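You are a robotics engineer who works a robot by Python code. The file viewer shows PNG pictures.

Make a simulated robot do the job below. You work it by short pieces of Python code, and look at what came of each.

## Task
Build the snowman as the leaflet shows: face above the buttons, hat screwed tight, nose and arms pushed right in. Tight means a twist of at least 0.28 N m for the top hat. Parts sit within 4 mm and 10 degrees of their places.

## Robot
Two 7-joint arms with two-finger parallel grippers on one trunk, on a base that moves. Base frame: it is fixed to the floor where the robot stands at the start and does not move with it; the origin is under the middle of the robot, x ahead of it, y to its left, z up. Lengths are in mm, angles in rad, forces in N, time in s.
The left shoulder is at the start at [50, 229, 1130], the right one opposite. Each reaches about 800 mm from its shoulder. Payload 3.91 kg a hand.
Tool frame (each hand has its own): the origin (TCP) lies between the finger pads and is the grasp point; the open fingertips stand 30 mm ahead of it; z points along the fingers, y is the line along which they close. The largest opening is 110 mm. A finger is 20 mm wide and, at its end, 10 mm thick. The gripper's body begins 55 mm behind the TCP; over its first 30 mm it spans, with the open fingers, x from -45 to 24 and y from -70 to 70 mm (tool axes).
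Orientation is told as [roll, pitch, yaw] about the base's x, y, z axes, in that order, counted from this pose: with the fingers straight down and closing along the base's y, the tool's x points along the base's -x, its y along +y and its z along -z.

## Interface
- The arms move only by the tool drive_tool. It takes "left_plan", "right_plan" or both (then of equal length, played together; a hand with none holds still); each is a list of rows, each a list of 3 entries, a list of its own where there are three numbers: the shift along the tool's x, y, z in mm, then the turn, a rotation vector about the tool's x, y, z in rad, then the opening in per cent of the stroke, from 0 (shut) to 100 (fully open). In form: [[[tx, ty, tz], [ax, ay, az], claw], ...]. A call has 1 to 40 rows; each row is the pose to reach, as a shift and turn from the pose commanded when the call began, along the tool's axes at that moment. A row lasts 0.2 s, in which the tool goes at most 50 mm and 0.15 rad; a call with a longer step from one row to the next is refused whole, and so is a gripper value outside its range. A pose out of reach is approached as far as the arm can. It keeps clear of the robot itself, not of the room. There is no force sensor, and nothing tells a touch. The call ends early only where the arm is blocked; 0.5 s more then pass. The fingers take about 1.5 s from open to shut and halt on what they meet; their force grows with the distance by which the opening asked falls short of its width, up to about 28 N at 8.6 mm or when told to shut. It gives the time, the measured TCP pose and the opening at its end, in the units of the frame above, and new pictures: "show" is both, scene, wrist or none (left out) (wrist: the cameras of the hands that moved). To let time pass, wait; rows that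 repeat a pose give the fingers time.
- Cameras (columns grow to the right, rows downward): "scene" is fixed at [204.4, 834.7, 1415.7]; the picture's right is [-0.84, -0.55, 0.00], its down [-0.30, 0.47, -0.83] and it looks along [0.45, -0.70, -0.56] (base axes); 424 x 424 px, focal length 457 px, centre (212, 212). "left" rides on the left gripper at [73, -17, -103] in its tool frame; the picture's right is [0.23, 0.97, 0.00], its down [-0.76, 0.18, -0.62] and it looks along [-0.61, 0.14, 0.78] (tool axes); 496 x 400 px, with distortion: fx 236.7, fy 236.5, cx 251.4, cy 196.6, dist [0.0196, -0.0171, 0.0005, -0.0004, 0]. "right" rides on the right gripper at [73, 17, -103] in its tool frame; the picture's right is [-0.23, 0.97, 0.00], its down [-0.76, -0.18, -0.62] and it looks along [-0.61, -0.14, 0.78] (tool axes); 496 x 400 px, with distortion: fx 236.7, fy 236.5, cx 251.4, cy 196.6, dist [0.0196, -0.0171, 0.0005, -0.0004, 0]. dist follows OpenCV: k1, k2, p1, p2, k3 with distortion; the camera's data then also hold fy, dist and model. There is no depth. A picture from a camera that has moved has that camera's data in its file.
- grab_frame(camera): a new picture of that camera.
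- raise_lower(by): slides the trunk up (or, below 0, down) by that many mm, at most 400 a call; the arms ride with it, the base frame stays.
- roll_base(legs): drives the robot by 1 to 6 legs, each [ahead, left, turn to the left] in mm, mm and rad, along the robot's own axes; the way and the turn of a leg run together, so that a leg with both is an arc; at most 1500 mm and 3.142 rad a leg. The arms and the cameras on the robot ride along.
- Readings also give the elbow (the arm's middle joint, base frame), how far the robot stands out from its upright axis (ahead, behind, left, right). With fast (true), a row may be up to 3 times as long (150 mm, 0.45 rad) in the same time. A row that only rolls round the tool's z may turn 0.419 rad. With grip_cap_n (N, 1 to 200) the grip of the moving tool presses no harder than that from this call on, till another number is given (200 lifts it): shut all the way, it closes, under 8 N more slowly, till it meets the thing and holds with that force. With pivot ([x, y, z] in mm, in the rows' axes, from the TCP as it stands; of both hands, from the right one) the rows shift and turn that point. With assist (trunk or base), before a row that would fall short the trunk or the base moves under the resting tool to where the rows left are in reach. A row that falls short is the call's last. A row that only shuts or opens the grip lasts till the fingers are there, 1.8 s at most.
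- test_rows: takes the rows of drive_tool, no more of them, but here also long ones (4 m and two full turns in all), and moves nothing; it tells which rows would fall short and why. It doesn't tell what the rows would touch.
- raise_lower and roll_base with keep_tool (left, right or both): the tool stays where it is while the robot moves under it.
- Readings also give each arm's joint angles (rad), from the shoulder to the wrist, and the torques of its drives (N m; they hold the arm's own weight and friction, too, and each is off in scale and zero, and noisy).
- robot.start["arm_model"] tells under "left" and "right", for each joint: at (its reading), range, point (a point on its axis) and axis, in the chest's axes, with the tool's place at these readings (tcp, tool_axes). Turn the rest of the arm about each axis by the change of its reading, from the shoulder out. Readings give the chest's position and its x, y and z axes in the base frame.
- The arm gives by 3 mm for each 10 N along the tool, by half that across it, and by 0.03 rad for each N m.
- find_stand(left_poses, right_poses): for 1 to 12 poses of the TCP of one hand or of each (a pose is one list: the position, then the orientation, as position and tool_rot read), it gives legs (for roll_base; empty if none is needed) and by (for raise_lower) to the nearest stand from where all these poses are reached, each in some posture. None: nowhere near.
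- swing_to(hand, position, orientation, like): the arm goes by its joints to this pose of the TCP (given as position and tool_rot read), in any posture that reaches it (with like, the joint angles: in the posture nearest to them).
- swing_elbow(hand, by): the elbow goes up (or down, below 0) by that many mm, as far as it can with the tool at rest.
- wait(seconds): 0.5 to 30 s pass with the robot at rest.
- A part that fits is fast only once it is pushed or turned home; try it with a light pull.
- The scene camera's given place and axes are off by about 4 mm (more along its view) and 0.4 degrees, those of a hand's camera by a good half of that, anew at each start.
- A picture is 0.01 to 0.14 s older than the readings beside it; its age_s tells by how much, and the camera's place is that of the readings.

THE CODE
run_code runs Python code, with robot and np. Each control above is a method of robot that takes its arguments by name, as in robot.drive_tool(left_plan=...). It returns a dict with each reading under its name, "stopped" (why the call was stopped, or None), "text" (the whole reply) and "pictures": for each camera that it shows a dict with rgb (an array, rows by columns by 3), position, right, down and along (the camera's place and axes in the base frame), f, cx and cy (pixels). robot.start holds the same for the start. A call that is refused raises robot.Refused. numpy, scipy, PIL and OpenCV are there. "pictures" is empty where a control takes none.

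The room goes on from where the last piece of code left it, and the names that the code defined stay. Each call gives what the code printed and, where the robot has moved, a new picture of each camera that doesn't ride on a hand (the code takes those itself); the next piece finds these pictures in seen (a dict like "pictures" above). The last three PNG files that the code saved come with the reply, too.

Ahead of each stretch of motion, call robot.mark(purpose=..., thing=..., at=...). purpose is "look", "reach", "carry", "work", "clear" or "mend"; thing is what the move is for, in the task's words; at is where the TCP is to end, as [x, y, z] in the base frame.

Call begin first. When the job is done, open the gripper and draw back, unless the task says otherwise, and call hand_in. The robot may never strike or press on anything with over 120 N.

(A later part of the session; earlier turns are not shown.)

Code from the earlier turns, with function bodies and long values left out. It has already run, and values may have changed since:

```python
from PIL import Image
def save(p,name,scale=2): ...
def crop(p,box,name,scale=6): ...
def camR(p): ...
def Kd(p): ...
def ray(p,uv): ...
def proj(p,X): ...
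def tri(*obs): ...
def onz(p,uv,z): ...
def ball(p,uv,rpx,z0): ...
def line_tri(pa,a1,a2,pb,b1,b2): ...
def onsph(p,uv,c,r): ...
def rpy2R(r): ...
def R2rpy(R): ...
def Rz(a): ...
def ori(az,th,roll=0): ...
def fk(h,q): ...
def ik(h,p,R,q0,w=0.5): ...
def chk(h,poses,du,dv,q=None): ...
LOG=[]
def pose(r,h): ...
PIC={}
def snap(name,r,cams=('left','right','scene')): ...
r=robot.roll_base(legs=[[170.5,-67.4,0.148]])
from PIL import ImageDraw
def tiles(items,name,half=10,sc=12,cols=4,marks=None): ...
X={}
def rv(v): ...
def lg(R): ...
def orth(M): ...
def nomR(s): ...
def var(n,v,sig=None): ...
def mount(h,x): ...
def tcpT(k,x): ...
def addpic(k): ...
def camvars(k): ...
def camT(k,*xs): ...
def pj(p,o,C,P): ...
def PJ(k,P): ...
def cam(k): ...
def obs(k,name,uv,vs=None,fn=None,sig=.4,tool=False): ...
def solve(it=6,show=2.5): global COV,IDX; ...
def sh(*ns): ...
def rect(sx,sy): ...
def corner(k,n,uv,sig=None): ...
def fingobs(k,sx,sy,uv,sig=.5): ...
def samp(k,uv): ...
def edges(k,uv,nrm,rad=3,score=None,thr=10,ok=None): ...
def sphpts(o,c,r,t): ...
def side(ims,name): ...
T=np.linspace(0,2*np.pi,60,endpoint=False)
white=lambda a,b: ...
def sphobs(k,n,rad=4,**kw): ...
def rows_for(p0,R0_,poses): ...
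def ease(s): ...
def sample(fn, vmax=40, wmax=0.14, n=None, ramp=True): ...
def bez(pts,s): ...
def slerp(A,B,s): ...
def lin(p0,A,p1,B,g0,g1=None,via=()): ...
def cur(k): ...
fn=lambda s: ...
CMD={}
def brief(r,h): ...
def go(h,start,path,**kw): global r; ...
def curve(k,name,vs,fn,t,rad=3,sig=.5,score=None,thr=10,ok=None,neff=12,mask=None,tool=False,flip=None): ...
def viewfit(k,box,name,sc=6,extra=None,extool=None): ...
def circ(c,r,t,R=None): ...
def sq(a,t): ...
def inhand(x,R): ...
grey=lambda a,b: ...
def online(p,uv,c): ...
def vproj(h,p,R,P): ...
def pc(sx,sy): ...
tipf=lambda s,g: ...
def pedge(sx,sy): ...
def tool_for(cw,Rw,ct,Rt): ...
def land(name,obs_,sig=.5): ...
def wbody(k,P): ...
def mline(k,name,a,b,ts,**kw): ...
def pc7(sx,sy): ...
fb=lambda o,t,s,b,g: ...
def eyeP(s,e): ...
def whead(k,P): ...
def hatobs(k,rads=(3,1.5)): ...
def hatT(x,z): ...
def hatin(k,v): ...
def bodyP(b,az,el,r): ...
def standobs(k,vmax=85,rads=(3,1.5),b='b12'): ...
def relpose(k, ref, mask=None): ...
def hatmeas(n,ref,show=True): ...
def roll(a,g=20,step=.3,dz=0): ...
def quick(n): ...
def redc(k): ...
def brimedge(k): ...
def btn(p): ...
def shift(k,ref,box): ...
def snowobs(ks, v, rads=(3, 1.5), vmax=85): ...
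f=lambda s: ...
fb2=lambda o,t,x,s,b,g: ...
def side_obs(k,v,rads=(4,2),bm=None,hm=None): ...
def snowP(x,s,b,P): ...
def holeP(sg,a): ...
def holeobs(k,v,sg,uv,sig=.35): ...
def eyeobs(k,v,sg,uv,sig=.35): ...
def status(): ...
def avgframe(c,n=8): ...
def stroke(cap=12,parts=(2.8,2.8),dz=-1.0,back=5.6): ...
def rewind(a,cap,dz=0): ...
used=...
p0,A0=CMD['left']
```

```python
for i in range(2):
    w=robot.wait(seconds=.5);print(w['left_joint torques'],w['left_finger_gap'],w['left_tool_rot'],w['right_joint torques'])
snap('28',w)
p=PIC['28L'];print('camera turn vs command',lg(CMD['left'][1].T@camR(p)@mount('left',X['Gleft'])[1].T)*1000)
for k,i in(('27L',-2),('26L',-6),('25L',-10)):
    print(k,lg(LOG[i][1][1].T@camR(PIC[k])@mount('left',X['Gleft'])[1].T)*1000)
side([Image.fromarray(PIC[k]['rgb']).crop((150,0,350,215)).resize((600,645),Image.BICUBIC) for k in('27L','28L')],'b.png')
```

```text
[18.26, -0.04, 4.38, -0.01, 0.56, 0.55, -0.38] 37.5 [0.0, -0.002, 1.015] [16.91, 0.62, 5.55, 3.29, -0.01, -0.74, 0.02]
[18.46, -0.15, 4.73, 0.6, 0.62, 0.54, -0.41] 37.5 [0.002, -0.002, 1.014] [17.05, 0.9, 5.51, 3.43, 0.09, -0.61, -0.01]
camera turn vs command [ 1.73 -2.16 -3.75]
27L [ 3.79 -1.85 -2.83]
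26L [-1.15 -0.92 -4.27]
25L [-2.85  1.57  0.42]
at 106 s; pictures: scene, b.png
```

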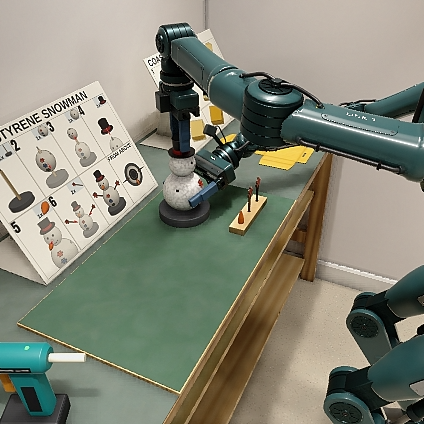

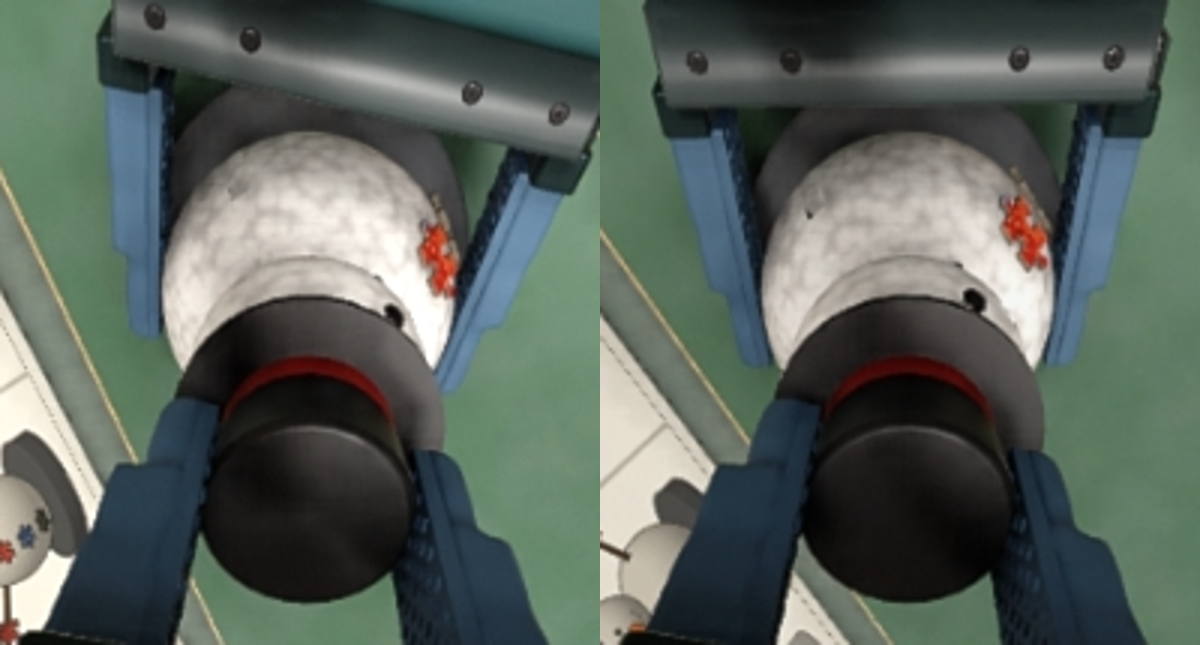

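```python
roll(.24,g=15,step=.08);status()
w=robot.wait(seconds=.5);print(w['left_joint torques'],w['left_finger_gap'],w['left_tool_rot'],w['right_joint torques'])
```

```text
t 106.5 stopped None
  left [761.2, 121.2, 1014.6] [-0.002, -0.001, 0.776] gap 37.5 
   q [1.688, 0.148, -1.494, 0.789, -1.555, 1.716, -1.861] 
   tau [18.51, 0.19, 4.56, -0.37, 0.66, 0.82, -0.47] elbow [490.0, 245.4, 1156.7]
  chest [174.8, -56.0, 1123.1] ["left joints allow a turn about the tool's z of: [1.047, -4.887]"]
  off target (tool axes) [ 0.04 -0.53  0.76] [ 2.   -1.01 -5.48] world [ 0.35 -0.41 -0.76]
   >>> tau7 -0.47 eye [-0.2   0.29] armhole [-0.14  0.15] band 153.37 right tau [16.49, 0.83, 6.1, 3.18, 0.07, -0.74, 0.0]
[18.84, 0.43, 4.4, 0.67, 0.57, 0.66, -0.43] 37.5 [-0.001, -0.001, 0.775] [16.86, 1.16, 6.13, 2.74, 0.06, -0.62, 0.07]
at 107 s; pictures: scene
```

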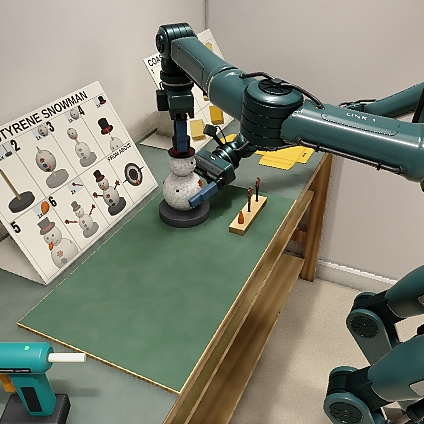

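```python
for i in range(2):
    roll(.45,g=15,step=.12);t,_=status()
    w=robot.wait(seconds=.5);print(w['left_joint torques'],w['left_finger_gap'],w['left_tool_rot'],w['right_joint torques'])
    if (t+w['left_joint torques'][6])/2<-.58: break
```

```text
t 108.1 stopped None
  left [761.2, 120.7, 1014.6] [0.0, -0.002, 0.337] gap 37.8 
   q [1.688, 0.147, -1.494, 0.789, -1.557, 1.717, -2.3] 
   tau [18.43, 0.15, 4.5, -0.11, 0.26, 0.97, -0.61] elbow [492.3, 245.7, 1160.6]
  chest [174.7, -56.0, 1123.1] ["left joints allow a turn about the tool's z of: [0.698, -5.236]"]
  off target (tool axes) [-0.04 -0.97  0.76] [ -0.02  -2.   -16.48] world [ 0.35 -0.91 -0.76]
   >>> tau7 -0.61 eye [-0.3   0.47] armhole [-0.11  0.15] band 153.07 right tau [17.07, 1.07, 5.36, 3.06, 0.01, -0.66, -0.04]
[18.51, 0.34, 3.63, -0.21, 0.27, 0.98, -0.56] 37.5 [0.0, 0.001, 0.333] [16.82, 0.64, 5.96, 2.76, 0.03, -0.61, 0.0]
at 109 s; pictures: scene
```

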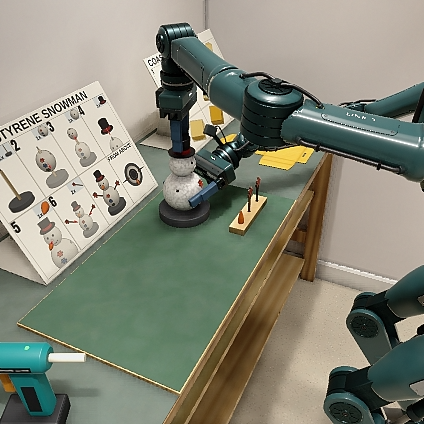

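```python
nose0=np.array([619.8,99.2,824.0])
p0,A0=CMD['right'];pb=p0-55*A0[:,2]+[0,0,30]
Rn=ori(98,0);pn=nose0+[0,0,33+62]
f1=lambda s:(bez([p0,p0-30*A0[:,2]+[0,0,5],pb],s),A0,100)
f2=lambda s:(bez([pb,pb+[-25,-45,55],pn+[10,-25,50],pn],s),ori(72+26*s,72*(1-ease(min(1,s*1.1)))),100-72*ease(np.clip(s*1.2-.2,0,1)))
path1=sample(f1,vmax=25);path2=sample(f2)
hc_=np.r_[X['s21'][:2],X['stand'][2]+X['h12'][2]];Ri=ori(19.7,90)
test=path1+path2+[(nose0+[0,0,33],Rn,20),(pn,Rn,20),(hc_-100*Ri[:,2],Ri,20),(hc_-62*Ri[:,2],Ri,20)]
print(len(path2),robot.test_rows(right_plan=rows_for(p0,A0,test))['text'])
q=np.array(r['right_joint angles']);C=np.array(r['chest axes']).T;c0=np.array(r['chest position'])
for p,R,g in test[3::2]+test[-1:]:
    q,e=ik('right',C.T@(p-c0),C.T@R,q);cm=p+R@[73,17,-103]
    tips=[p+R@[0,s*(g*.55+5),30] for s in(-1,1)]
    print(p,round(e,1),q,'elb',C@fk('right',q)[2][3]+c0,'cam',cm,round(np.linalg.norm(cm[:2]-hc_[:2])),'tips',tips[0],tips[1])
```

```text
12 right hand would fall short: row 15, 16, 17, 18, 19, 20, 21 (row 15: the arm would meet the other arm; short by 8.0 mm and 0.07 rad; another posture of the arm reaches the last pose; with assist the robot looks for a place from which the rows are in reach)
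[743.91  64.54 921.28] 0.0 [ 0.97  0.43 -1.13  1.44 -1.58  0.46 -0.58] elb [ 514.23 -352.25  967.27] cam [ 736.78  -12.42 1022.53] 136 tips [695.66 110.22 912.01] [809.79  73.14 912.01]
[734.93  51.8  938.72] 0.0 [ 1.01  0.48 -1.12  1.51 -1.56  0.53 -0.55] elb [ 516.34 -366.82  979.07] cam [ 731.78  -22.15 1042.4 ] 147 tips [684.82  95.21 928.52] [800.33  62.7  928.52]
[710.49  44.75 956.75] 0.0 [ 1.18  0.5  -1.2   1.57 -1.61  0.79 -0.37] elb [ 534.96 -369.39 1021.88] cam [ 718.86   -2.12 1074.9 ] 131 tips [658.08  80.04 939.96] [772.19  58.31 939.96]
[690.09  48.5  961.71] 0.0 [ 1.32  0.43 -1.29  1.55 -1.63  1.04 -0.26] elb [ 551.92 -346.6  1057.78] cam [ 705.27   33.28 1087.27] 104 tips [641.19  74.78 939.18] [744.06  61.51 939.18]
[670.31  56.61 961.1 ] 0.0 [ 1.44  0.31 -1.37  1.48 -1.61  1.27 -0.21] elb [ 563.61 -308.41 1088.6 ] cam [ 688.63   74.45 1085.89] 86 tips [627.71  73.15 934.28] [714.84  66.89 934.28]
[649.68  68.91 954.77] 0.0 [ 1.53  0.15 -1.45  1.37 -1.59  1.47 -0.2 ] elb [ 566.58 -258.21 1111.72] cam [ 667.11  118.71 1070.71] 94 tips [615.85  75.45 925.43] [683.62  74.87 925.43]
[622.77  93.84 928.42] 0.0 [ 1.54 -0.04 -1.55  1.24 -1.61  1.59 -0.26] elb [ 557.72 -199.63 1114.72] cam [ 631.68  168.27 1031.42] 138 tips [601.79  91.54 898.42] [643.75  96.15 898.42]
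[619.8  99.2 857. ] 0.0 [ 1.43 -0.07 -1.63  1.19 -1.69  1.47 -0.3 ] elb [ 552.47 -192.1  1078.31] cam [626.47 173.86 960.  ] 145 tips [603.96  96.97 827.  ] [635.64 101.43 827.  ]
[667.01  87.69 943.83] 0.0 [ 1.92 -0.35 -2.54  1.76 -2.84  1.55  2.66] elb [ 513.03 -121.13 1206.11] cam [ 575.77   36.96 1016.83] 204 tips [689.86 112.86 943.83] [700.65  82.74 943.83]
[702.78 100.5  943.83] 3.7 [ 1.9  -0.34 -2.55  1.63 -2.84  1.43  2.62] elb [ 516.24 -123.01 1199.31] cam [ 611.54   49.77 1016.83] 166 tips [725.64 125.67 943.83] [736.42  95.55 943.83]
at 109 s; pictures: scene
```

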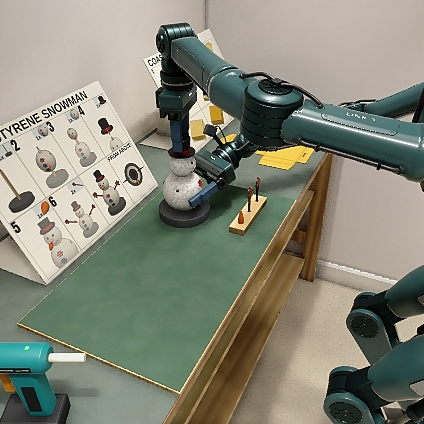

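```python
def boxview(ks,kl,sc=7,half=(42,48)):
    a,A=cur(kl) if 'T'+kl in X else (PIC[kl]['tcp'],PIC[kl]['R'])
    c=PJ(ks,a-85*A[:,2])[0].round().astype(int);box=(c[0]-half[0],c[1]-half[1],c[0]+half[0],c[1]+half[1])
    im=Image.fromarray(PIC[ks]['rgb']).crop(box);im=Image.fromarray((255*(np.array(im)/255)**.6).astype('uint8')).resize((im.width*sc,im.height*sc),Image.BICUBIC);d=ImageDraw.Draw(im)
    for z,col in((-55,'red'),(-85,'yellow'),(-130,'cyan')):
        P=np.array([[-45,-70,z],[-45,70,z],[24,70,z],[24,-70,z],[-45,-70,z]]);u=(PJ(ks,a+P@A.T)-box[:2])*sc;d.line([tuple(v) for v in u],fill=col);d.line([tuple(v) for v in u[:2]],fill=col,width=3)
    return im
snap('29',w);addpic('29L');addpic('29R')
side([boxview('29S','29L'),boxview('19S','19L')],'a.png');side([boxview('14S','14L',6,(55,60)),boxview('2S','2L',6,(55,60))],'b.png')
save(PIC['29L'],'left.png')
```

```text
at 109 s; pictures: a.png, b.png, left.png
```

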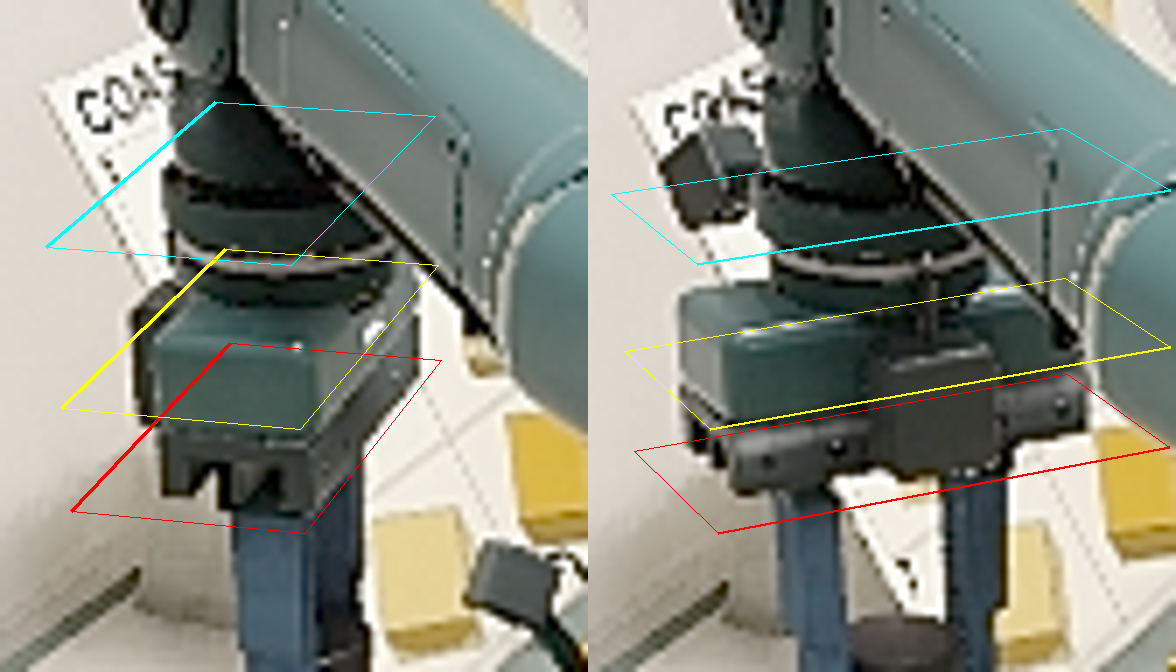

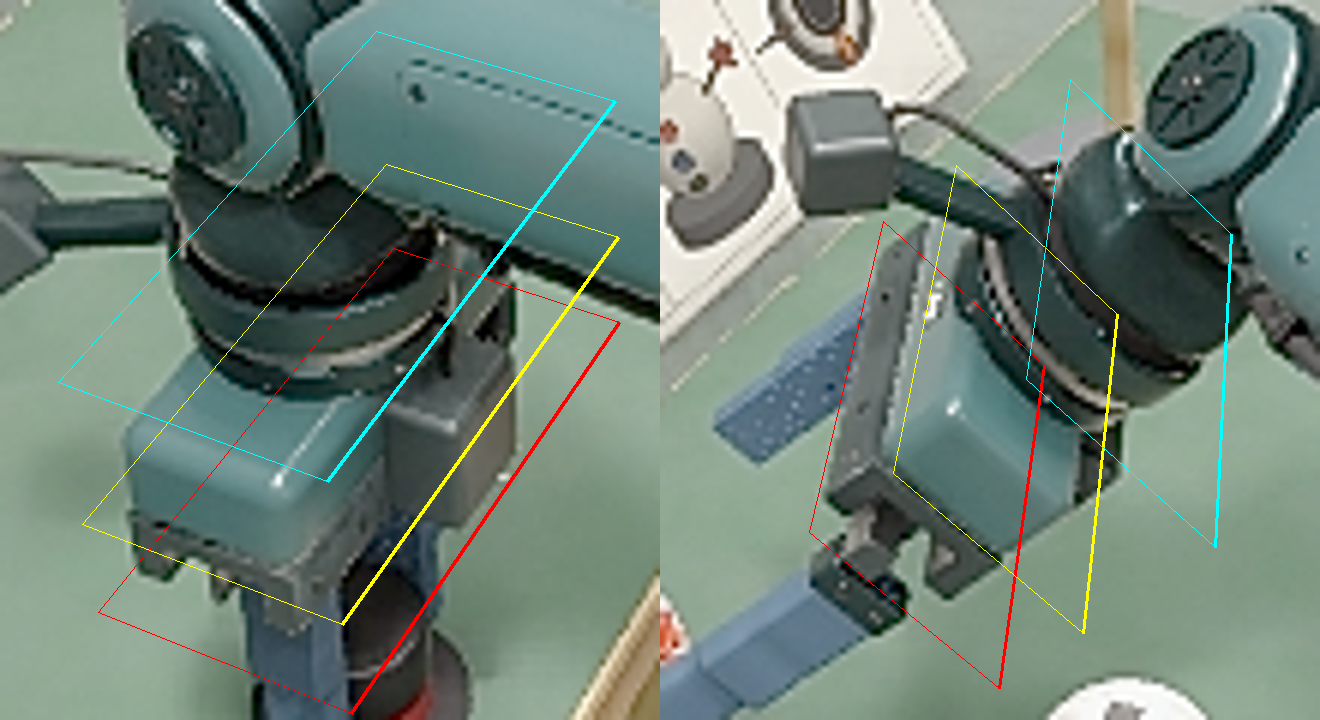

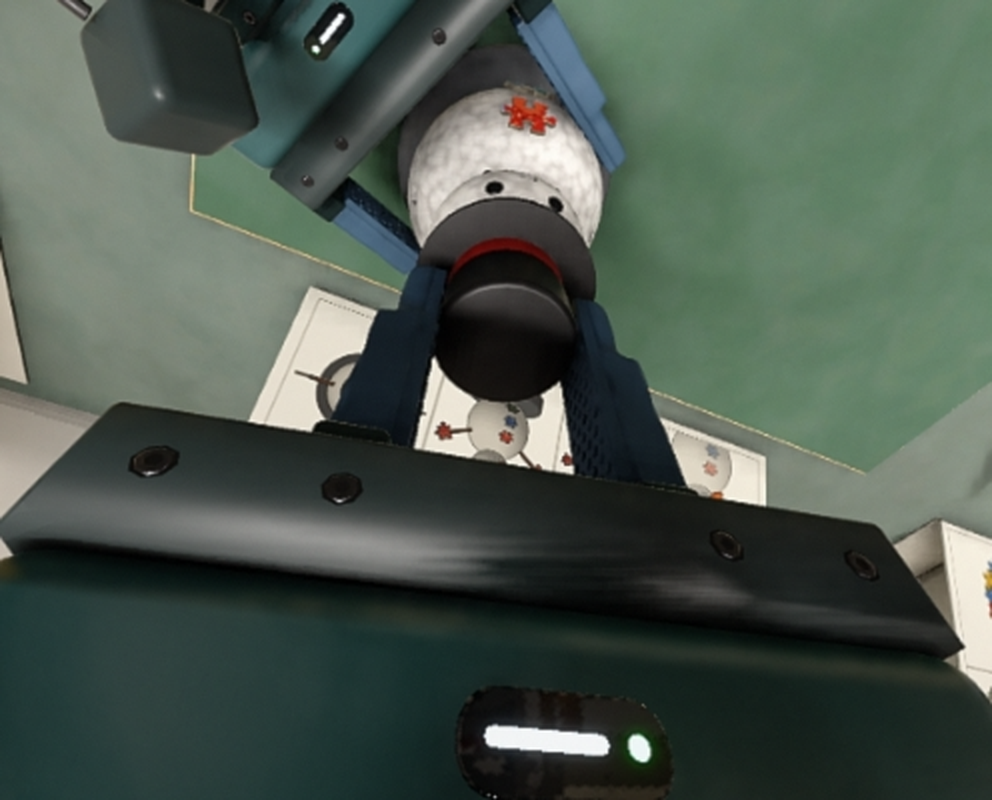

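```python
from scipy.spatial import cKDTree
def boxpts(lo,hi,st=7):
    g=np.stack(np.meshgrid(*[np.linspace(a,b,max(2,int((b-a)/st)+1)) for a,b in zip(lo,hi)]),-1).reshape(-1,3);return g
def sphp(c,r,n=200):
    i=np.arange(n)+.5;z=1-2*i/n;t=i*2.39996;return np.array(c)+r*np.stack([np.sqrt(1-z*z)*np.cos(t),np.sqrt(1-z*z)*np.sin(t),z],1)
def caps(a,b,r): return np.concatenate([sphp(a+(b-a)*s,r,90) for s in np.linspace(0,1,int(np.linalg.norm(b-a)/20)+2)])
def handpts(h,p,R,g):
    w=g*.55;s=-1 if h=='left' else 1
    P=[boxpts([-24,-58,-105],[24,58,-55]),boxpts([-45,-19,-95],[-24,19,-55]),caps(np.array([0,0,-125.]),np.array([0,0,-190.]),38),sphp([79,s*18,-111],22),caps(np.array([30,s*8,-115.]),np.array([70,s*17,-110.]),8)]
    for q in(-1,1):
        a,b=sorted([q*w,q*(w+10)]);P.append(boxpts([-10,a,8],[10,b,30],4));a,b=sorted([q*w,q*(w+16)]);P.append(boxpts([-12,a,-55],[12,b,8],5))
    return p+np.concatenate(P)@R.T
def armpts(h,q,c0,C):
    pts=[C@v+c0 for v in fk(h,q)[2]];return np.r_[caps(pts[1],pts[3],55),caps(pts[3],pts[5],45)]
def world():
    x=X[SNOW];z=X['stand'][2]
    W={'snow':np.r_[sphp([x[0],x[1],z+45],47,900),sphp([x[0],x[1],z+114],30,500),circ(np.array([x[0],x[1],z+143]),30,T),circ(np.array([x[0],x[1],z+177]),20,T),circ(np.array([x[0],x[1],z]),60,T)]}
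    for n,c in RACKED.items(): W[n]=np.r_[c,0]+np.r_[boxpts([-2,-14,862],[2,14,885],3),boxpts([-2,-4,824],[2,4,891],3)]@Rz(8).T
    W['rack']=X['rack'][:3]+boxpts([-18,-75,-1],[18,75,0],4)@Rz(8).T
    return W
SNOW='s21';RACKED={'A':(626.4,49),'B':(632.7,-1)}
def check(h,path,every=1,other=None,rr=None,verbose=True):
    rr=rr or r;o='left' if h=='right' else 'right';C=np.array(rr['chest axes']).T;c0=np.array(rr['chest position']);W=world()
    po,Ro=pose(rr,o);W['other']=np.r_[handpts(o,po,Ro,rr[o+'_finger_gap']/1.1),armpts(o,np.array(rr[o+'_joint angles']),c0,C)]
    W={k:cKDTree(v) for k,v in W.items()};q=np.array(rr[h+'_joint angles'])
    for i,(p,R,g) in enumerate(path):
        q,e=ik(h,C.T@(p-c0),C.T@R,q)
        if i%every and i!=len(path)-1: continue
        P=np.r_[handpts(h,p,R,g),armpts(h,q,c0,C)]
        print(i+1,p.round(),f'e{e:.0f}',q,{k:int(t.query(P)[0].min()) for k,t in W.items()})
r=w
p0,A0=CMD['right'];pb=p0-55*A0[:,2]+[0,0,30]
AL=20;Rn=ori(188,-AL);ng=nose0+[0,0,6]-Rn@[0,0,30]+Rn@[0,0,0];pn=ng+[0,0,30]-35*Rn[:,2]
f2=lambda s:(bez([pb,pb+[-35,-75,50],pn+[-10,-90,75],pn+[-10,-10,45],pn],s),slerp(A0,Rn,s),100-72*ease(np.clip(s*1.2-.1,0,1)))
path2=sample(f2);down=[(ng+[0,0,15]-10*Rn[:,2],Rn,28),(ng,Rn,28)]
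Ri=ori(19.7,90-AL);u=Rz(19.7)@[1,0,0];pi_=hc_-u*(30+6)-Ri@[0,0,30];ps=pi_-u*32
up=ng+[0,0,30]
f3=lambda s:(bez([up,up+[-10,0,60],ps-u*55+[0,0,15],ps],s),ori(8+11.7*s,AL+(90-2*AL)*ease(min(1,s*1.25)),-180*(1-s)),10)
path3=sample(f3)
allp=path1+path2+down+[(up,Rn,10)]+path3+[(pi_,Ri,10)]
check('right',allp,2)
print(robot.test_rows(right_plan=rows_for(p0,A0,path1[-1:]+path2[::2]+down+[(up,Rn,10)]+path3[::2]+[(ps,Ri,10),(pi_,Ri,10)]))['text'])
```

```text
1 [757. 103. 883.] e0 [ 0.94  0.27 -1.12  1.22 -1.49  0.44 -0.78] {'snow': 7, 'A': 41, 'B': 36, 'rack': 66, 'other': 42}
3 [748.  76. 907.] e0 [ 0.96  0.38 -1.13  1.38 -1.55  0.45 -0.64] {'snow': 13, 'A': 40, 'B': 35, 'rack': 81, 'other': 61}
5 [743.  61. 926.] e0 [ 0.98  0.44 -1.13  1.46 -1.58  0.46 -0.56] {'snow': 26, 'A': 48, 'B': 45, 'rack': 92, 'other': 65}
7 [728.  40. 941.] e0 [ 1.04  0.52 -1.13  1.53 -1.53  0.6  -0.7 ] {'snow': 35, 'A': 42, 'B': 49, 'rack': 93, 'other': 51}
9 [701.  23. 958.] e0 [ 1.12  0.58 -1.16  1.63 -1.52  0.77 -0.81] {'snow': 36, 'A': 31, 'B': 39, 'rack': 93, 'other': 37}
11 [672.  18. 969.] e0 [ 1.21  0.59 -1.2   1.71 -1.54  0.92 -0.89] {'snow': 43, 'A': 37, 'B': 36, 'rack': 97, 'other': 48}
13 [645.  23. 974.] e0 [ 1.3   0.56 -1.26  1.76 -1.59  1.05 -0.96] {'snow': 63, 'A': 46, 'B': 40, 'rack': 100, 'other': 67}
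15 [622.  34. 974.] e0 [ 1.39  0.48 -1.32  1.79 -1.63  1.18 -1.03] {'snow': 84, 'A': 47, 'B': 47, 'rack': 102, 'other': 58}
17 [606.  51. 968.] e0 [ 1.47  0.37 -1.4   1.77 -1.69  1.28 -1.12] {'snow': 101, 'A': 43, 'B': 52, 'rack': 101, 'other': 49}
19 [597.  69. 958.] e0 [ 1.53  0.24 -1.48  1.72 -1.74  1.36 -1.23] {'snow': 111, 'A': 36, 'B': 56, 'rack': 96, 'other': 64}
21 [594.  85. 943.] e0 [ 1.58  0.12 -1.57  1.65 -1.8   1.43 -1.36] {'snow': 108, 'A': 27, 'B': 60, 'rack': 84, 'other': 71}
23 [597.  95. 924.] e0 [ 1.61  0.01 -1.67  1.59 -1.87  1.46 -1.49] {'snow': 102, 'A': 17, 'B': 62, 'rack': 68, 'other': 59}
25 [606.  97. 883.] e0 [ 1.55 -0.02 -1.74  1.54 -1.94  1.4  -1.52] {'snow': 82, 'A': 5, 'B': 55, 'rack': 27, 'other': 79}
27 [610.  98. 888.] e0 [ 1.56 -0.02 -1.74  1.53 -1.93  1.41 -1.54] {'snow': 81, 'A': 15, 'B': 65, 'rack': 32, 'other': 74}
29 [608.  97. 900.] e0 [ 1.56 -0.01 -1.7   1.56 -1.95  1.44 -1.33] {'snow': 85, 'A': 16, 'B': 64, 'rack': 43, 'other': 69}
31 [607.  96. 913.] e0 [ 1.56  0.01 -1.68  1.61 -2.02  1.48 -1.03] {'snow': 83, 'A': 17, 'B': 65, 'rack': 55, 'other': 71}
33 [608.  94. 925.] e0 [ 1.55  0.02 -1.66  1.69 -2.14  1.52 -0.73] {'snow': 82, 'A': 19, 'B': 67, 'rack': 65, 'other': 80}
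35 [609.  92. 934.] e0 [ 1.53  0.04 -1.66  1.76 -2.28  1.56 -0.44] {'snow': 83, 'A': 25, 'B': 68, 'rack': 75, 'other': 90}
37 [612.  89. 942.] e0 [ 1.5   0.05 -1.66  1.82 -2.44  1.61 -0.18] {'snow': 85, 'A': 31, 'B': 70, 'rack': 83, 'other': 96}
39 [616.  87. 948.] e0 [ 1.45  0.07 -1.66  1.87 -2.62  1.65  0.06] {'snow': 86, 'A': 37, 'B': 74, 'rack': 92, 'other': 94}
41 [621.  85. 953.] e0 [ 1.39  0.09 -1.66  1.9  -2.8   1.67  0.29] {'snow': 81, 'A': 44, 'B': 77, 'rack': 98, 'other': 92}
43 [627.  83. 956.] e0 [ 1.48  0.09 -1.78  1.92 -2.84  1.63  0.66] {'snow': 75, 'A': 48, 'B': 82, 'rack': 103, 'other': 89}
45 [635.  83. 958.] e0 [ 1.59  0.07 -1.9   1.91 -2.84  1.58  1.05] {'snow': 67, 'A': 53, 'B': 79, 'rack': 107, 'other': 90}
47 [645.  83. 959.] e0 [ 1.64  0.07 -1.96  1.9  -2.84  1.53  1.37] {'snow': 59, 'A': 58, 'B': 72, 'rack': 109, 'other': 82}
49 [656.  85. 958.] e0 [ 1.66  0.08 -1.98  1.87 -2.84  1.46  1.65] {'snow': 50, 'A': 52, 'B': 64, 'rack': 107, 'other': 72}
51 [669.  88. 955.] e0 [ 1.67  0.07 -2.01  1.83 -2.84  1.4   1.94] {'snow': 37, 'A': 42, 'B': 60, 'rack': 106, 'other': 63}
53 [701. 100. 954.] e0 [ 1.67  0.06 -2.01  1.71 -2.83  1.29  1.94] {'snow': 4, 'A': 43, 'B': 65, 'rack': 106, 'other': 37}
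every row is in reach
at 109 s; pictures: scene
```

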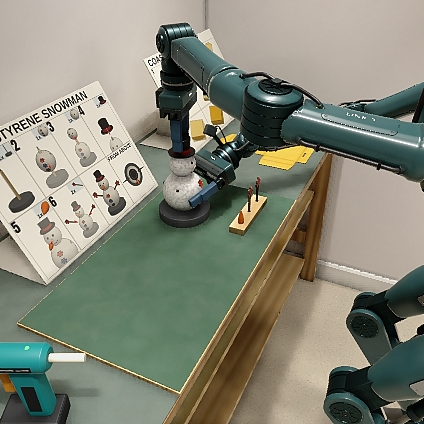

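```python
def toolray(k,uv,axis,val):
    h=PIC[k]['cam'];o,C=mount(h,X['H'+h]);p=dict(PIC[k]);p.update(position=o,right=C[:,0],down=C[:,1],along=C[:,2]);o,v=ray(p,uv);return o+v*(val-o[axis])/v[axis]
for uv in[(418,266),(400,308),(378,311),(335,420),(314,424)]: print(toolray('29L',np.array(uv)/2,0,10),toolray('29L',np.array(uv)/2,0,12))
pl,Al=CMD['left']
robot.mark(purpose='work',thing='top hat (steady the snowman by it)',at=(pl-[0,0,1]).tolist())
go('left',(pl,Al),[(pl+[0,0,-2],Al@rv([0,0,-.008]),15),(pl+[0,0,-5],Al@rv([0,0,-.014]),15)])
robot.mark(purpose='clear',thing='snowman body',at=pb.tolist())
go('right',(p0,A0),[(p0,A0,100),(p0,A0,100)]+path1)
f2=lambda s:(bez([pb,pb+[-35,-75,50],pn+[-10,-90,75],pn+[-10,-10,45],pn],s),slerp(A0,Rn,s),100-79*ease(np.clip(s*1.2-.1,0,1)))
robot.mark(purpose='reach',thing='carrot nose',at=ng.tolist())
go('right',CMD['right'],sample(f2));print(r['left_joint torques'])
snap('30',r);addpic('30R');addpic('30L');save(PIC['30R'],'right.png');save(PIC['30L'],'left.png')
```

```text
[ 10.   -27.9   28.19] [ 12.   -27.51  23.93]
[ 10.   -28.69   2.85] [ 12.   -28.29  -0.58]
[ 10.   -33.32  -0.59] [ 12.   -32.77  -3.9 ]
[ 10.   -32.71 -39.42] [ 12.   -32.17 -41.45]
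[ 10.   -35.71 -41.2 ] [ 12.   -35.08 -43.18]
t 109.2 stopped None
  left [761.1, 119.0, 1013.9] [0.0, -0.006, 0.335] gap 37.8 
   q [1.686, 0.152, -1.494, 0.798, -1.559, 1.712, -2.297] 
   tau [13.51, -0.04, 2.42, 0.27, 0.52, 0.73, -0.32] elbow [491.7, 244.4, 1161.3]
  chest [174.2, -56.0, 1123.3] ["left joints allow a turn about the tool's z of: [0.698, -5.236]"]
  off target (tool axes) [ 0.62 -2.54 -3.54] [-0.   -6.   -0.48] world [ 0.25 -2.61  3.54]
t 111.4 stopped None
  right [742.1, 59.9, 926.2] [0.013, 1.259, -1.871] gap 109.7 
   q [0.983, 0.445, -1.134, 1.459, -1.567, 0.459, -0.576] 
   tau [15.63, 1.23, 6.58, 2.76, 0.13, -0.44, -0.01] elbow [513.6, -359.2, 969.4]
  chest [174.4, -56.1, 1123.1] ["right joints allow a turn about the tool's z of: [3.491, -2.443]"]
  off target (tool axes) [-0.09 -0.28 -1.68] [ 0.28  2.39 -4.28] world [-0.77 -1.46  0.43]
t 115.9 stopped None
  right [595.7, 95.9, 921.7] [0.0, -0.348, 0.14] gap 23.2 
   q [1.609, -0.007, -1.681, 1.58, -1.883, 1.471, -1.52] 
   tau [14.73, 2.25, 6.52, -1.44, -0.32, 0.24, 0.0] elbow [557.4, -213.0, 1133.1]
  chest [174.2, -56.1, 1123.1] ["right joints allow a turn about the tool's z of: [4.887, -1.396]"]
  off target (tool axes) [ 1.76  0.09 -1.3 ] [-0.13  1.07 -0.35] world [-2.09 -0.21  0.62]
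[13.99, 0.3, 2.17, -1.05, 0.21, 0.68, -0.22]
at 116 s; pictures: scene, right.png, left.png
```

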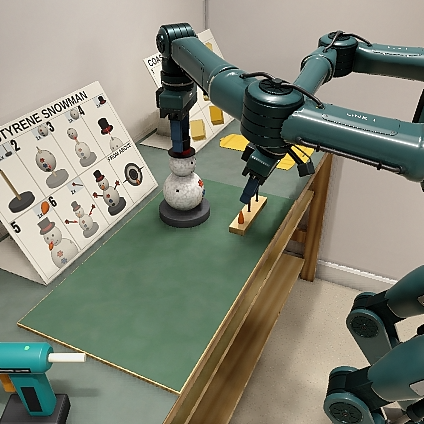

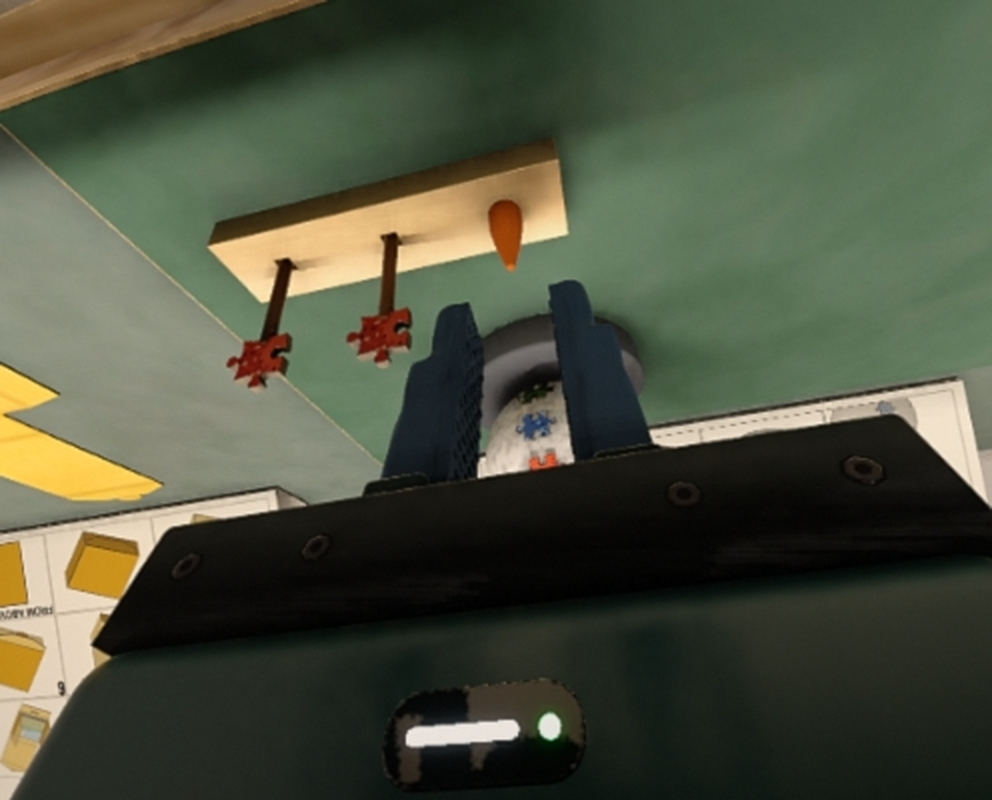

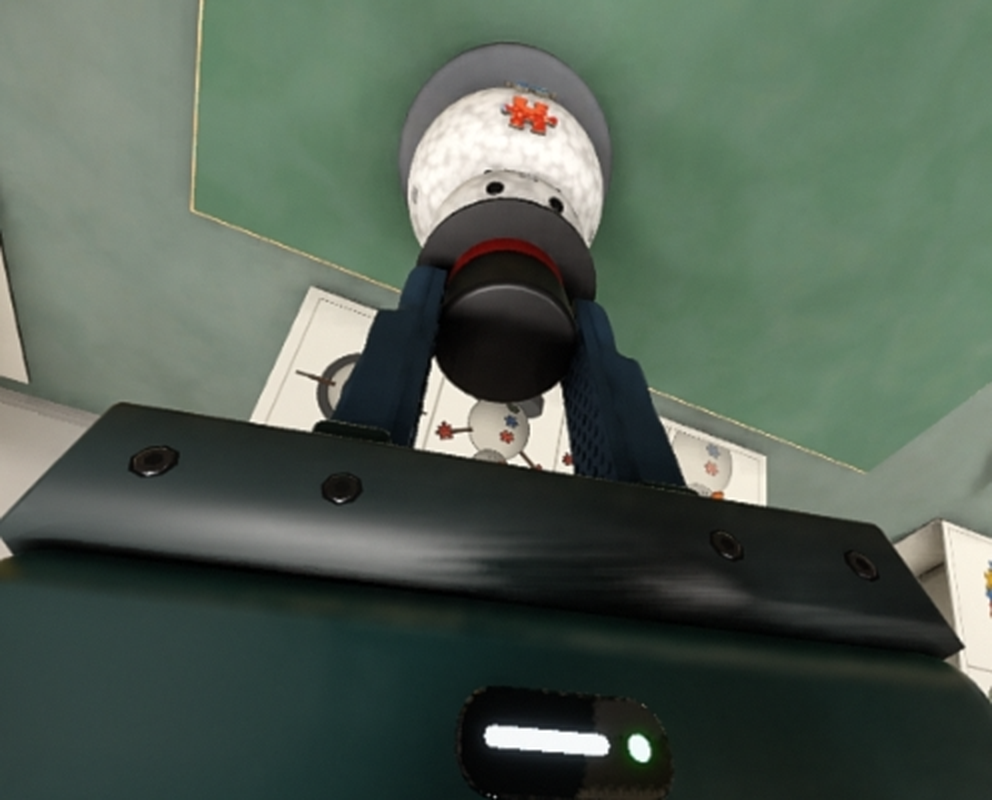

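```python
crop(PIC['30R'],(230,60,295,145),'a.png',13);crop(PIC['30R'],(98,100,220,200),'b.png',10)
```

```text
at 116 s; pictures: a.png, b.png
```

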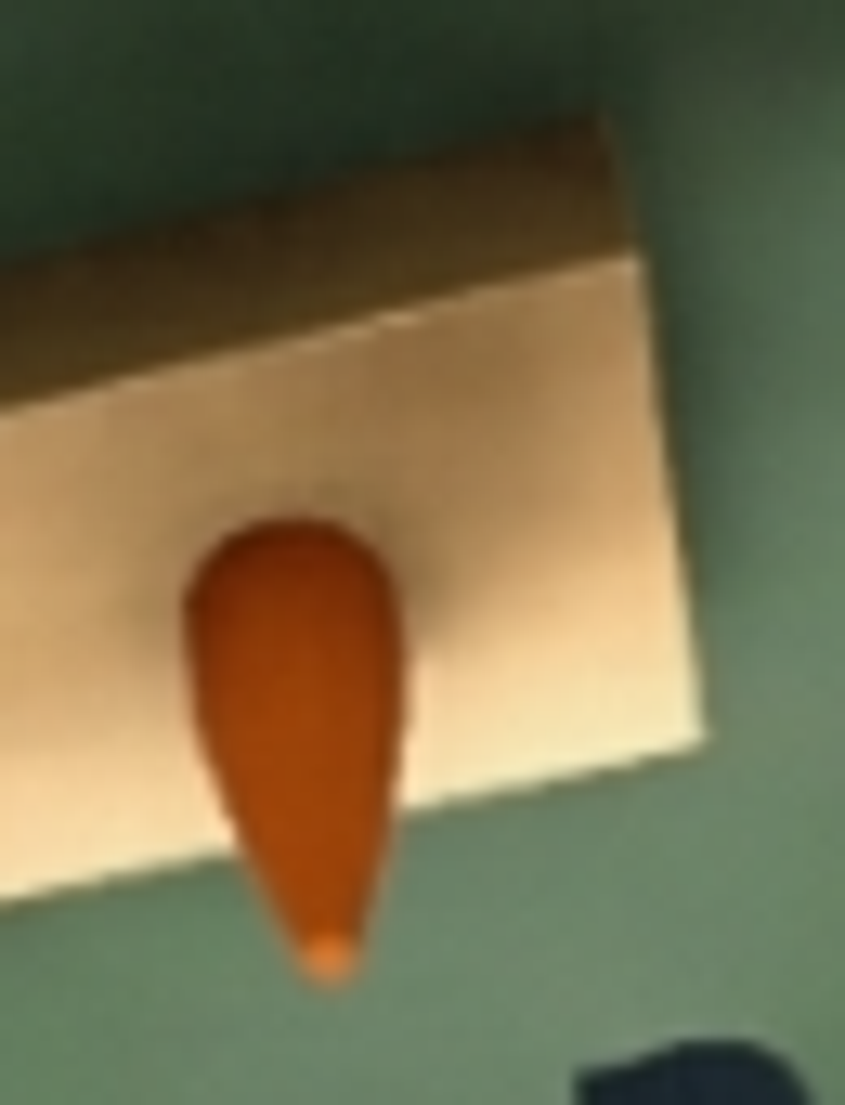

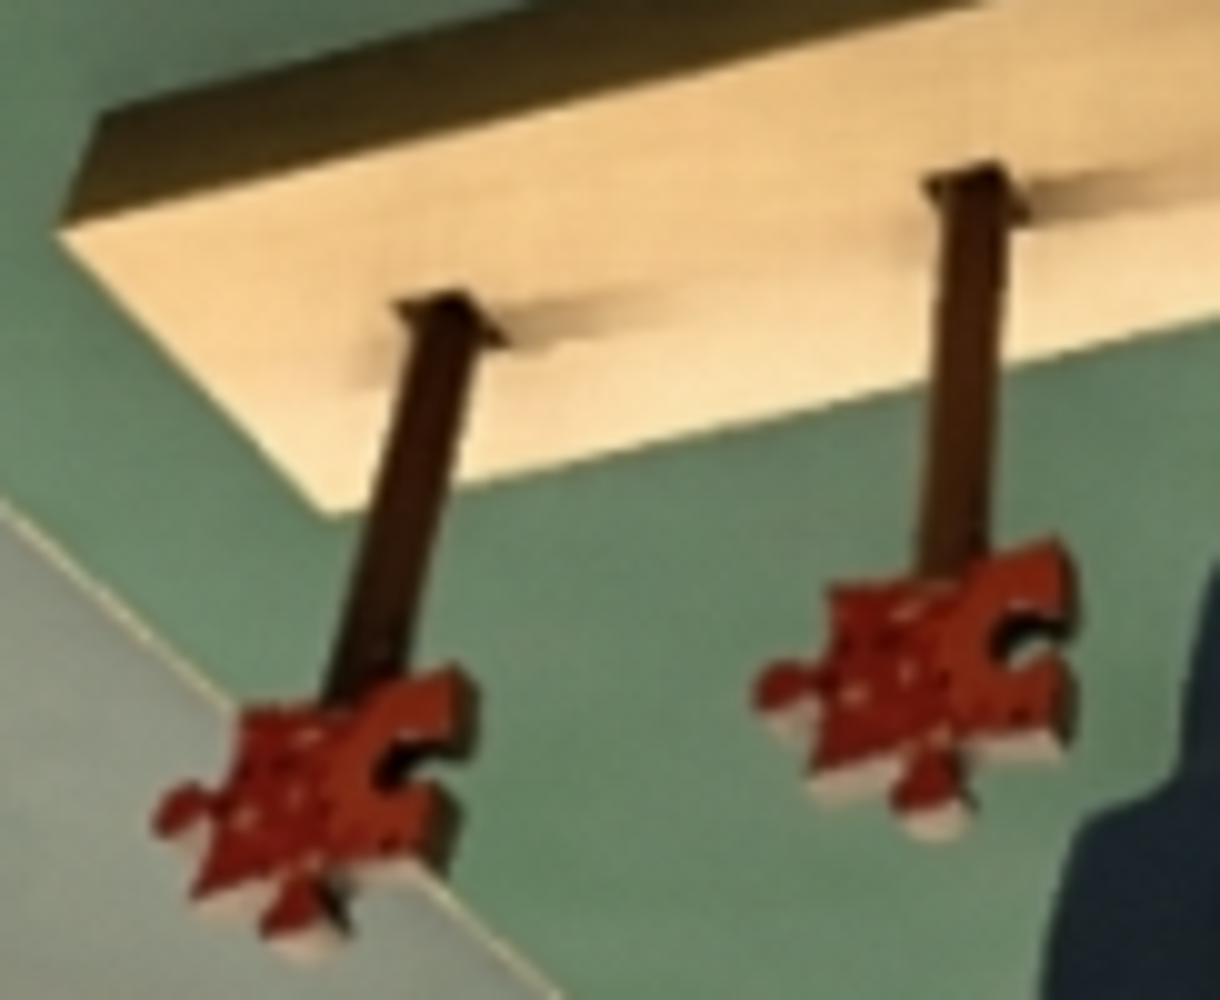

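```python
corner('30R','r2',(230+641/13,60+256/13));corner('30R','r3',(230+709/13,60+741/13));corner('30R','r1',(98+56/10,100+233/10));corner('30R','r4',(98+330/10,100+519/10))
fingobs('30R',1,-1,(469.5/2,302.5/2),.7);fingobs('30R',1,1,(230+575/13,60+1077/13),.7)
var('nose',[619.8,99.2,824,32],[5,5,2,3]);var('nprof',[7,6.8,5.5,3.5,1.5],[1,1,1,1,1])
NZ=np.array([0,8,16,24,31])
def nosil(o,t,b,ax,pr):
    # t<0 one flank, t>0 the other; |t| the height over the base
    h=np.abs(t);r=np.interp(h,NZ,pr);dr=(np.interp(h+1,NZ,pr)-np.interp(h-1,NZ,pr))/2
    c=b+np.outer(h,ax);d=o-c;da=d@ax;dp=d-np.outer(da,ax);D=np.linalg.norm(dp,axis=1);e1=dp/D[:,None];e2=np.cross(ax,e1)
    cs=np.clip((r+dr*da)/D,-.99,.99);sn=np.sqrt(1-cs*cs)*np.sign(t)
    return c+r[:,None]*(cs[:,None]*e1+sn[:,None]*e2)
TN=np.r_[-np.linspace(29,1.5,16),np.linspace(1.5,29,16)]
def nosebase(o,t,b,ax,r):
    d=o-b;e1=d-(d@ax)*ax;e1/=np.linalg.norm(e1);e2=np.cross(ax,e1);return b+r*(np.outer(np.cos(t),e1)+np.outer(np.sin(t),e2))
obs('30R','ntip',(230+330/13,60+962/13),['nose'],lambda n:n[:3]+[0,0,n[3]-.5]);obs('1L','ntip',(978/9,35+359/9),['nose'],lambda n:n[:3]+[0,0,n[3]-.5],sig=.6);obs('1R','ntip',(275+877/8,55+290/8),['nose'],lambda n:n[:3]+[0,0,n[3]-.5],sig=.6)
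solve()
EZ=np.array([0,0,1.]);orange=[-1,.7,.6]
for rad in(2.5,1.5):
    curve('30R','nsil',['nose','nprof'],lambda o,t,n,p:nosil(o,t,n[:3],EZ,p),TN,rad=rad,score=[0,.6,.6],thr=8,flip=None,neff=20)  if 0 else None
    for sg in(-1,1): curve('30R',f'nsil{sg}',['nose','nprof'],lambda o,t,n,p:nosil(o,t,n[:3],EZ,p),sg*np.linspace(1.5,29,16),rad=rad,score=[0,.6,.6],thr=8,flip=X['nose'][:3]+[0,0,15],neff=10,sig=.3)
    for k in('30R','1L','1R'): curve(k,'nbase',['nose','nprof'],lambda o,t,n,p:nosebase(o,t,n[:3],EZ,p[0]),np.linspace(-1.4,1.4,15),rad=rad,score=[0,.6,.6],thr=8,flip=X['nose'][:3],neff=5,sig=.4)
    solve()
sh('nose','nprof','rack','T30R','Hright')
viewfit('30R',(230,60,295,145),'a.png',11);print(cur('30R')[0]-CMD['right'][0],lg(CMD['right'][1].T@cur('30R')[1])*1000)
```

```text
nose [619.63  98.98 824.03  32.25] +- [0.36 0.26 0.71 0.58]
nprof [6.88 6.92 5.56 3.52 1.64] +- [0.17 0.16 0.17 0.19 0.29]
rack [626.61  49.53 823.8    8.06  17.85  75.13] +- [0.27 0.26 0.48 0.11 0.11 0.16]
T30R [ 1.21  0.48 -0.54 -0.34 -1.28 -0.34] +- [0.39 0.28 0.43 1.08 1.12 1.09]
Hright [ 1.1  -3.38 -0.17  0.61  5.53 -1.51] +- [0.31 0.19 0.42 1.19 1.48 1.27]
[-0.88  0.27  0.08] [ 0.48 -0.15 -0.2 ]
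at 116 s; pictures: a.png
```

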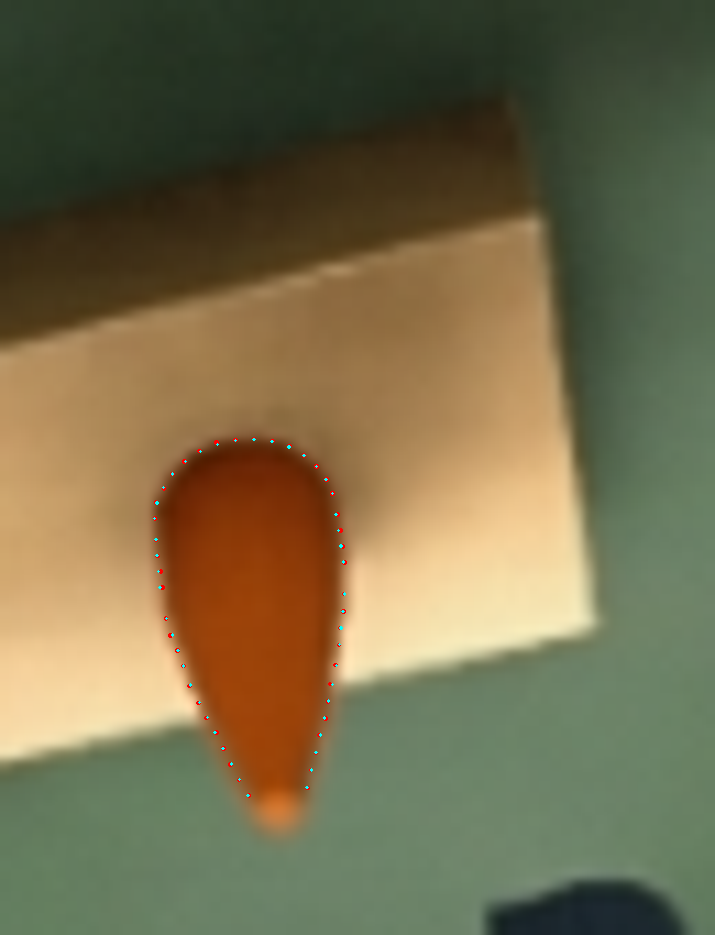

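```python
p0,A0=CMD['right'];off=cur('30R')[0]-p0
nb=np.r_[X['nose'][:2],X['rack'][2]];ng=nb+[0,0,4.0]-A0@[3,0,30]-off
path=sample(lin(p0,A0,ng,A0,21,via=[ng+[-3,0,25]]),vmax=16)
check('right',path,2)
go('right',(p0,A0),path+[(ng,A0,0)],grip_cap_n=200)
snap('31',r);addpic('31R');save(PIC['31R'],'right.png');crop(PIC['31R'],(215,105,300,185),'a.png',11)
```

```text
1 [600.  96. 915.] e0 [ 1.6  -0.01 -1.69  1.57 -1.9   1.46 -1.52] {'snow': 97, 'A': 15, 'B': 64, 'rack': 59, 'other': 60}
3 [607.  97. 888.] e0 [ 1.55 -0.01 -1.73  1.54 -1.94  1.41 -1.53] {'snow': 83, 'A': 8, 'B': 59, 'rack': 32, 'other': 75}
5 [613.  98. 861.] e0 [ 1.51 -0.02 -1.77  1.5  -1.97  1.37 -1.54] {'snow': 71, 'A': 8, 'B': 44, 'rack': 5, 'other': 93}
6 [613.  98. 857.] e0 [ 1.5  -0.02 -1.78  1.49 -1.98  1.36 -1.54] {'snow': 70, 'A': 8, 'B': 41, 'rack': 1, 'other': 96}
t 117.8 stopped None
  right [611.1, 97.5, 856.3] [0.001, -0.349, 0.139] gap 12.4 
   q [1.504, -0.028, -1.777, 1.491, -1.977, 1.363, -1.532] 
   tau [15.38, 0.77, 5.8, -0.54, -0.26, 0.26, -0.02] elbow [557.1, -205.5, 1096.3]
  chest [174.2, -56.1, 1123.1] ["right joints allow a turn about the tool's z of: [5.061, -1.571]"]
  off target (tool axes) [ 2.14  0.11 -0.1 ] [-0.79  0.07  0.59] world [-2.04 -0.17 -0.64]
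at 118 s; pictures: scene, right.png, a.png
```

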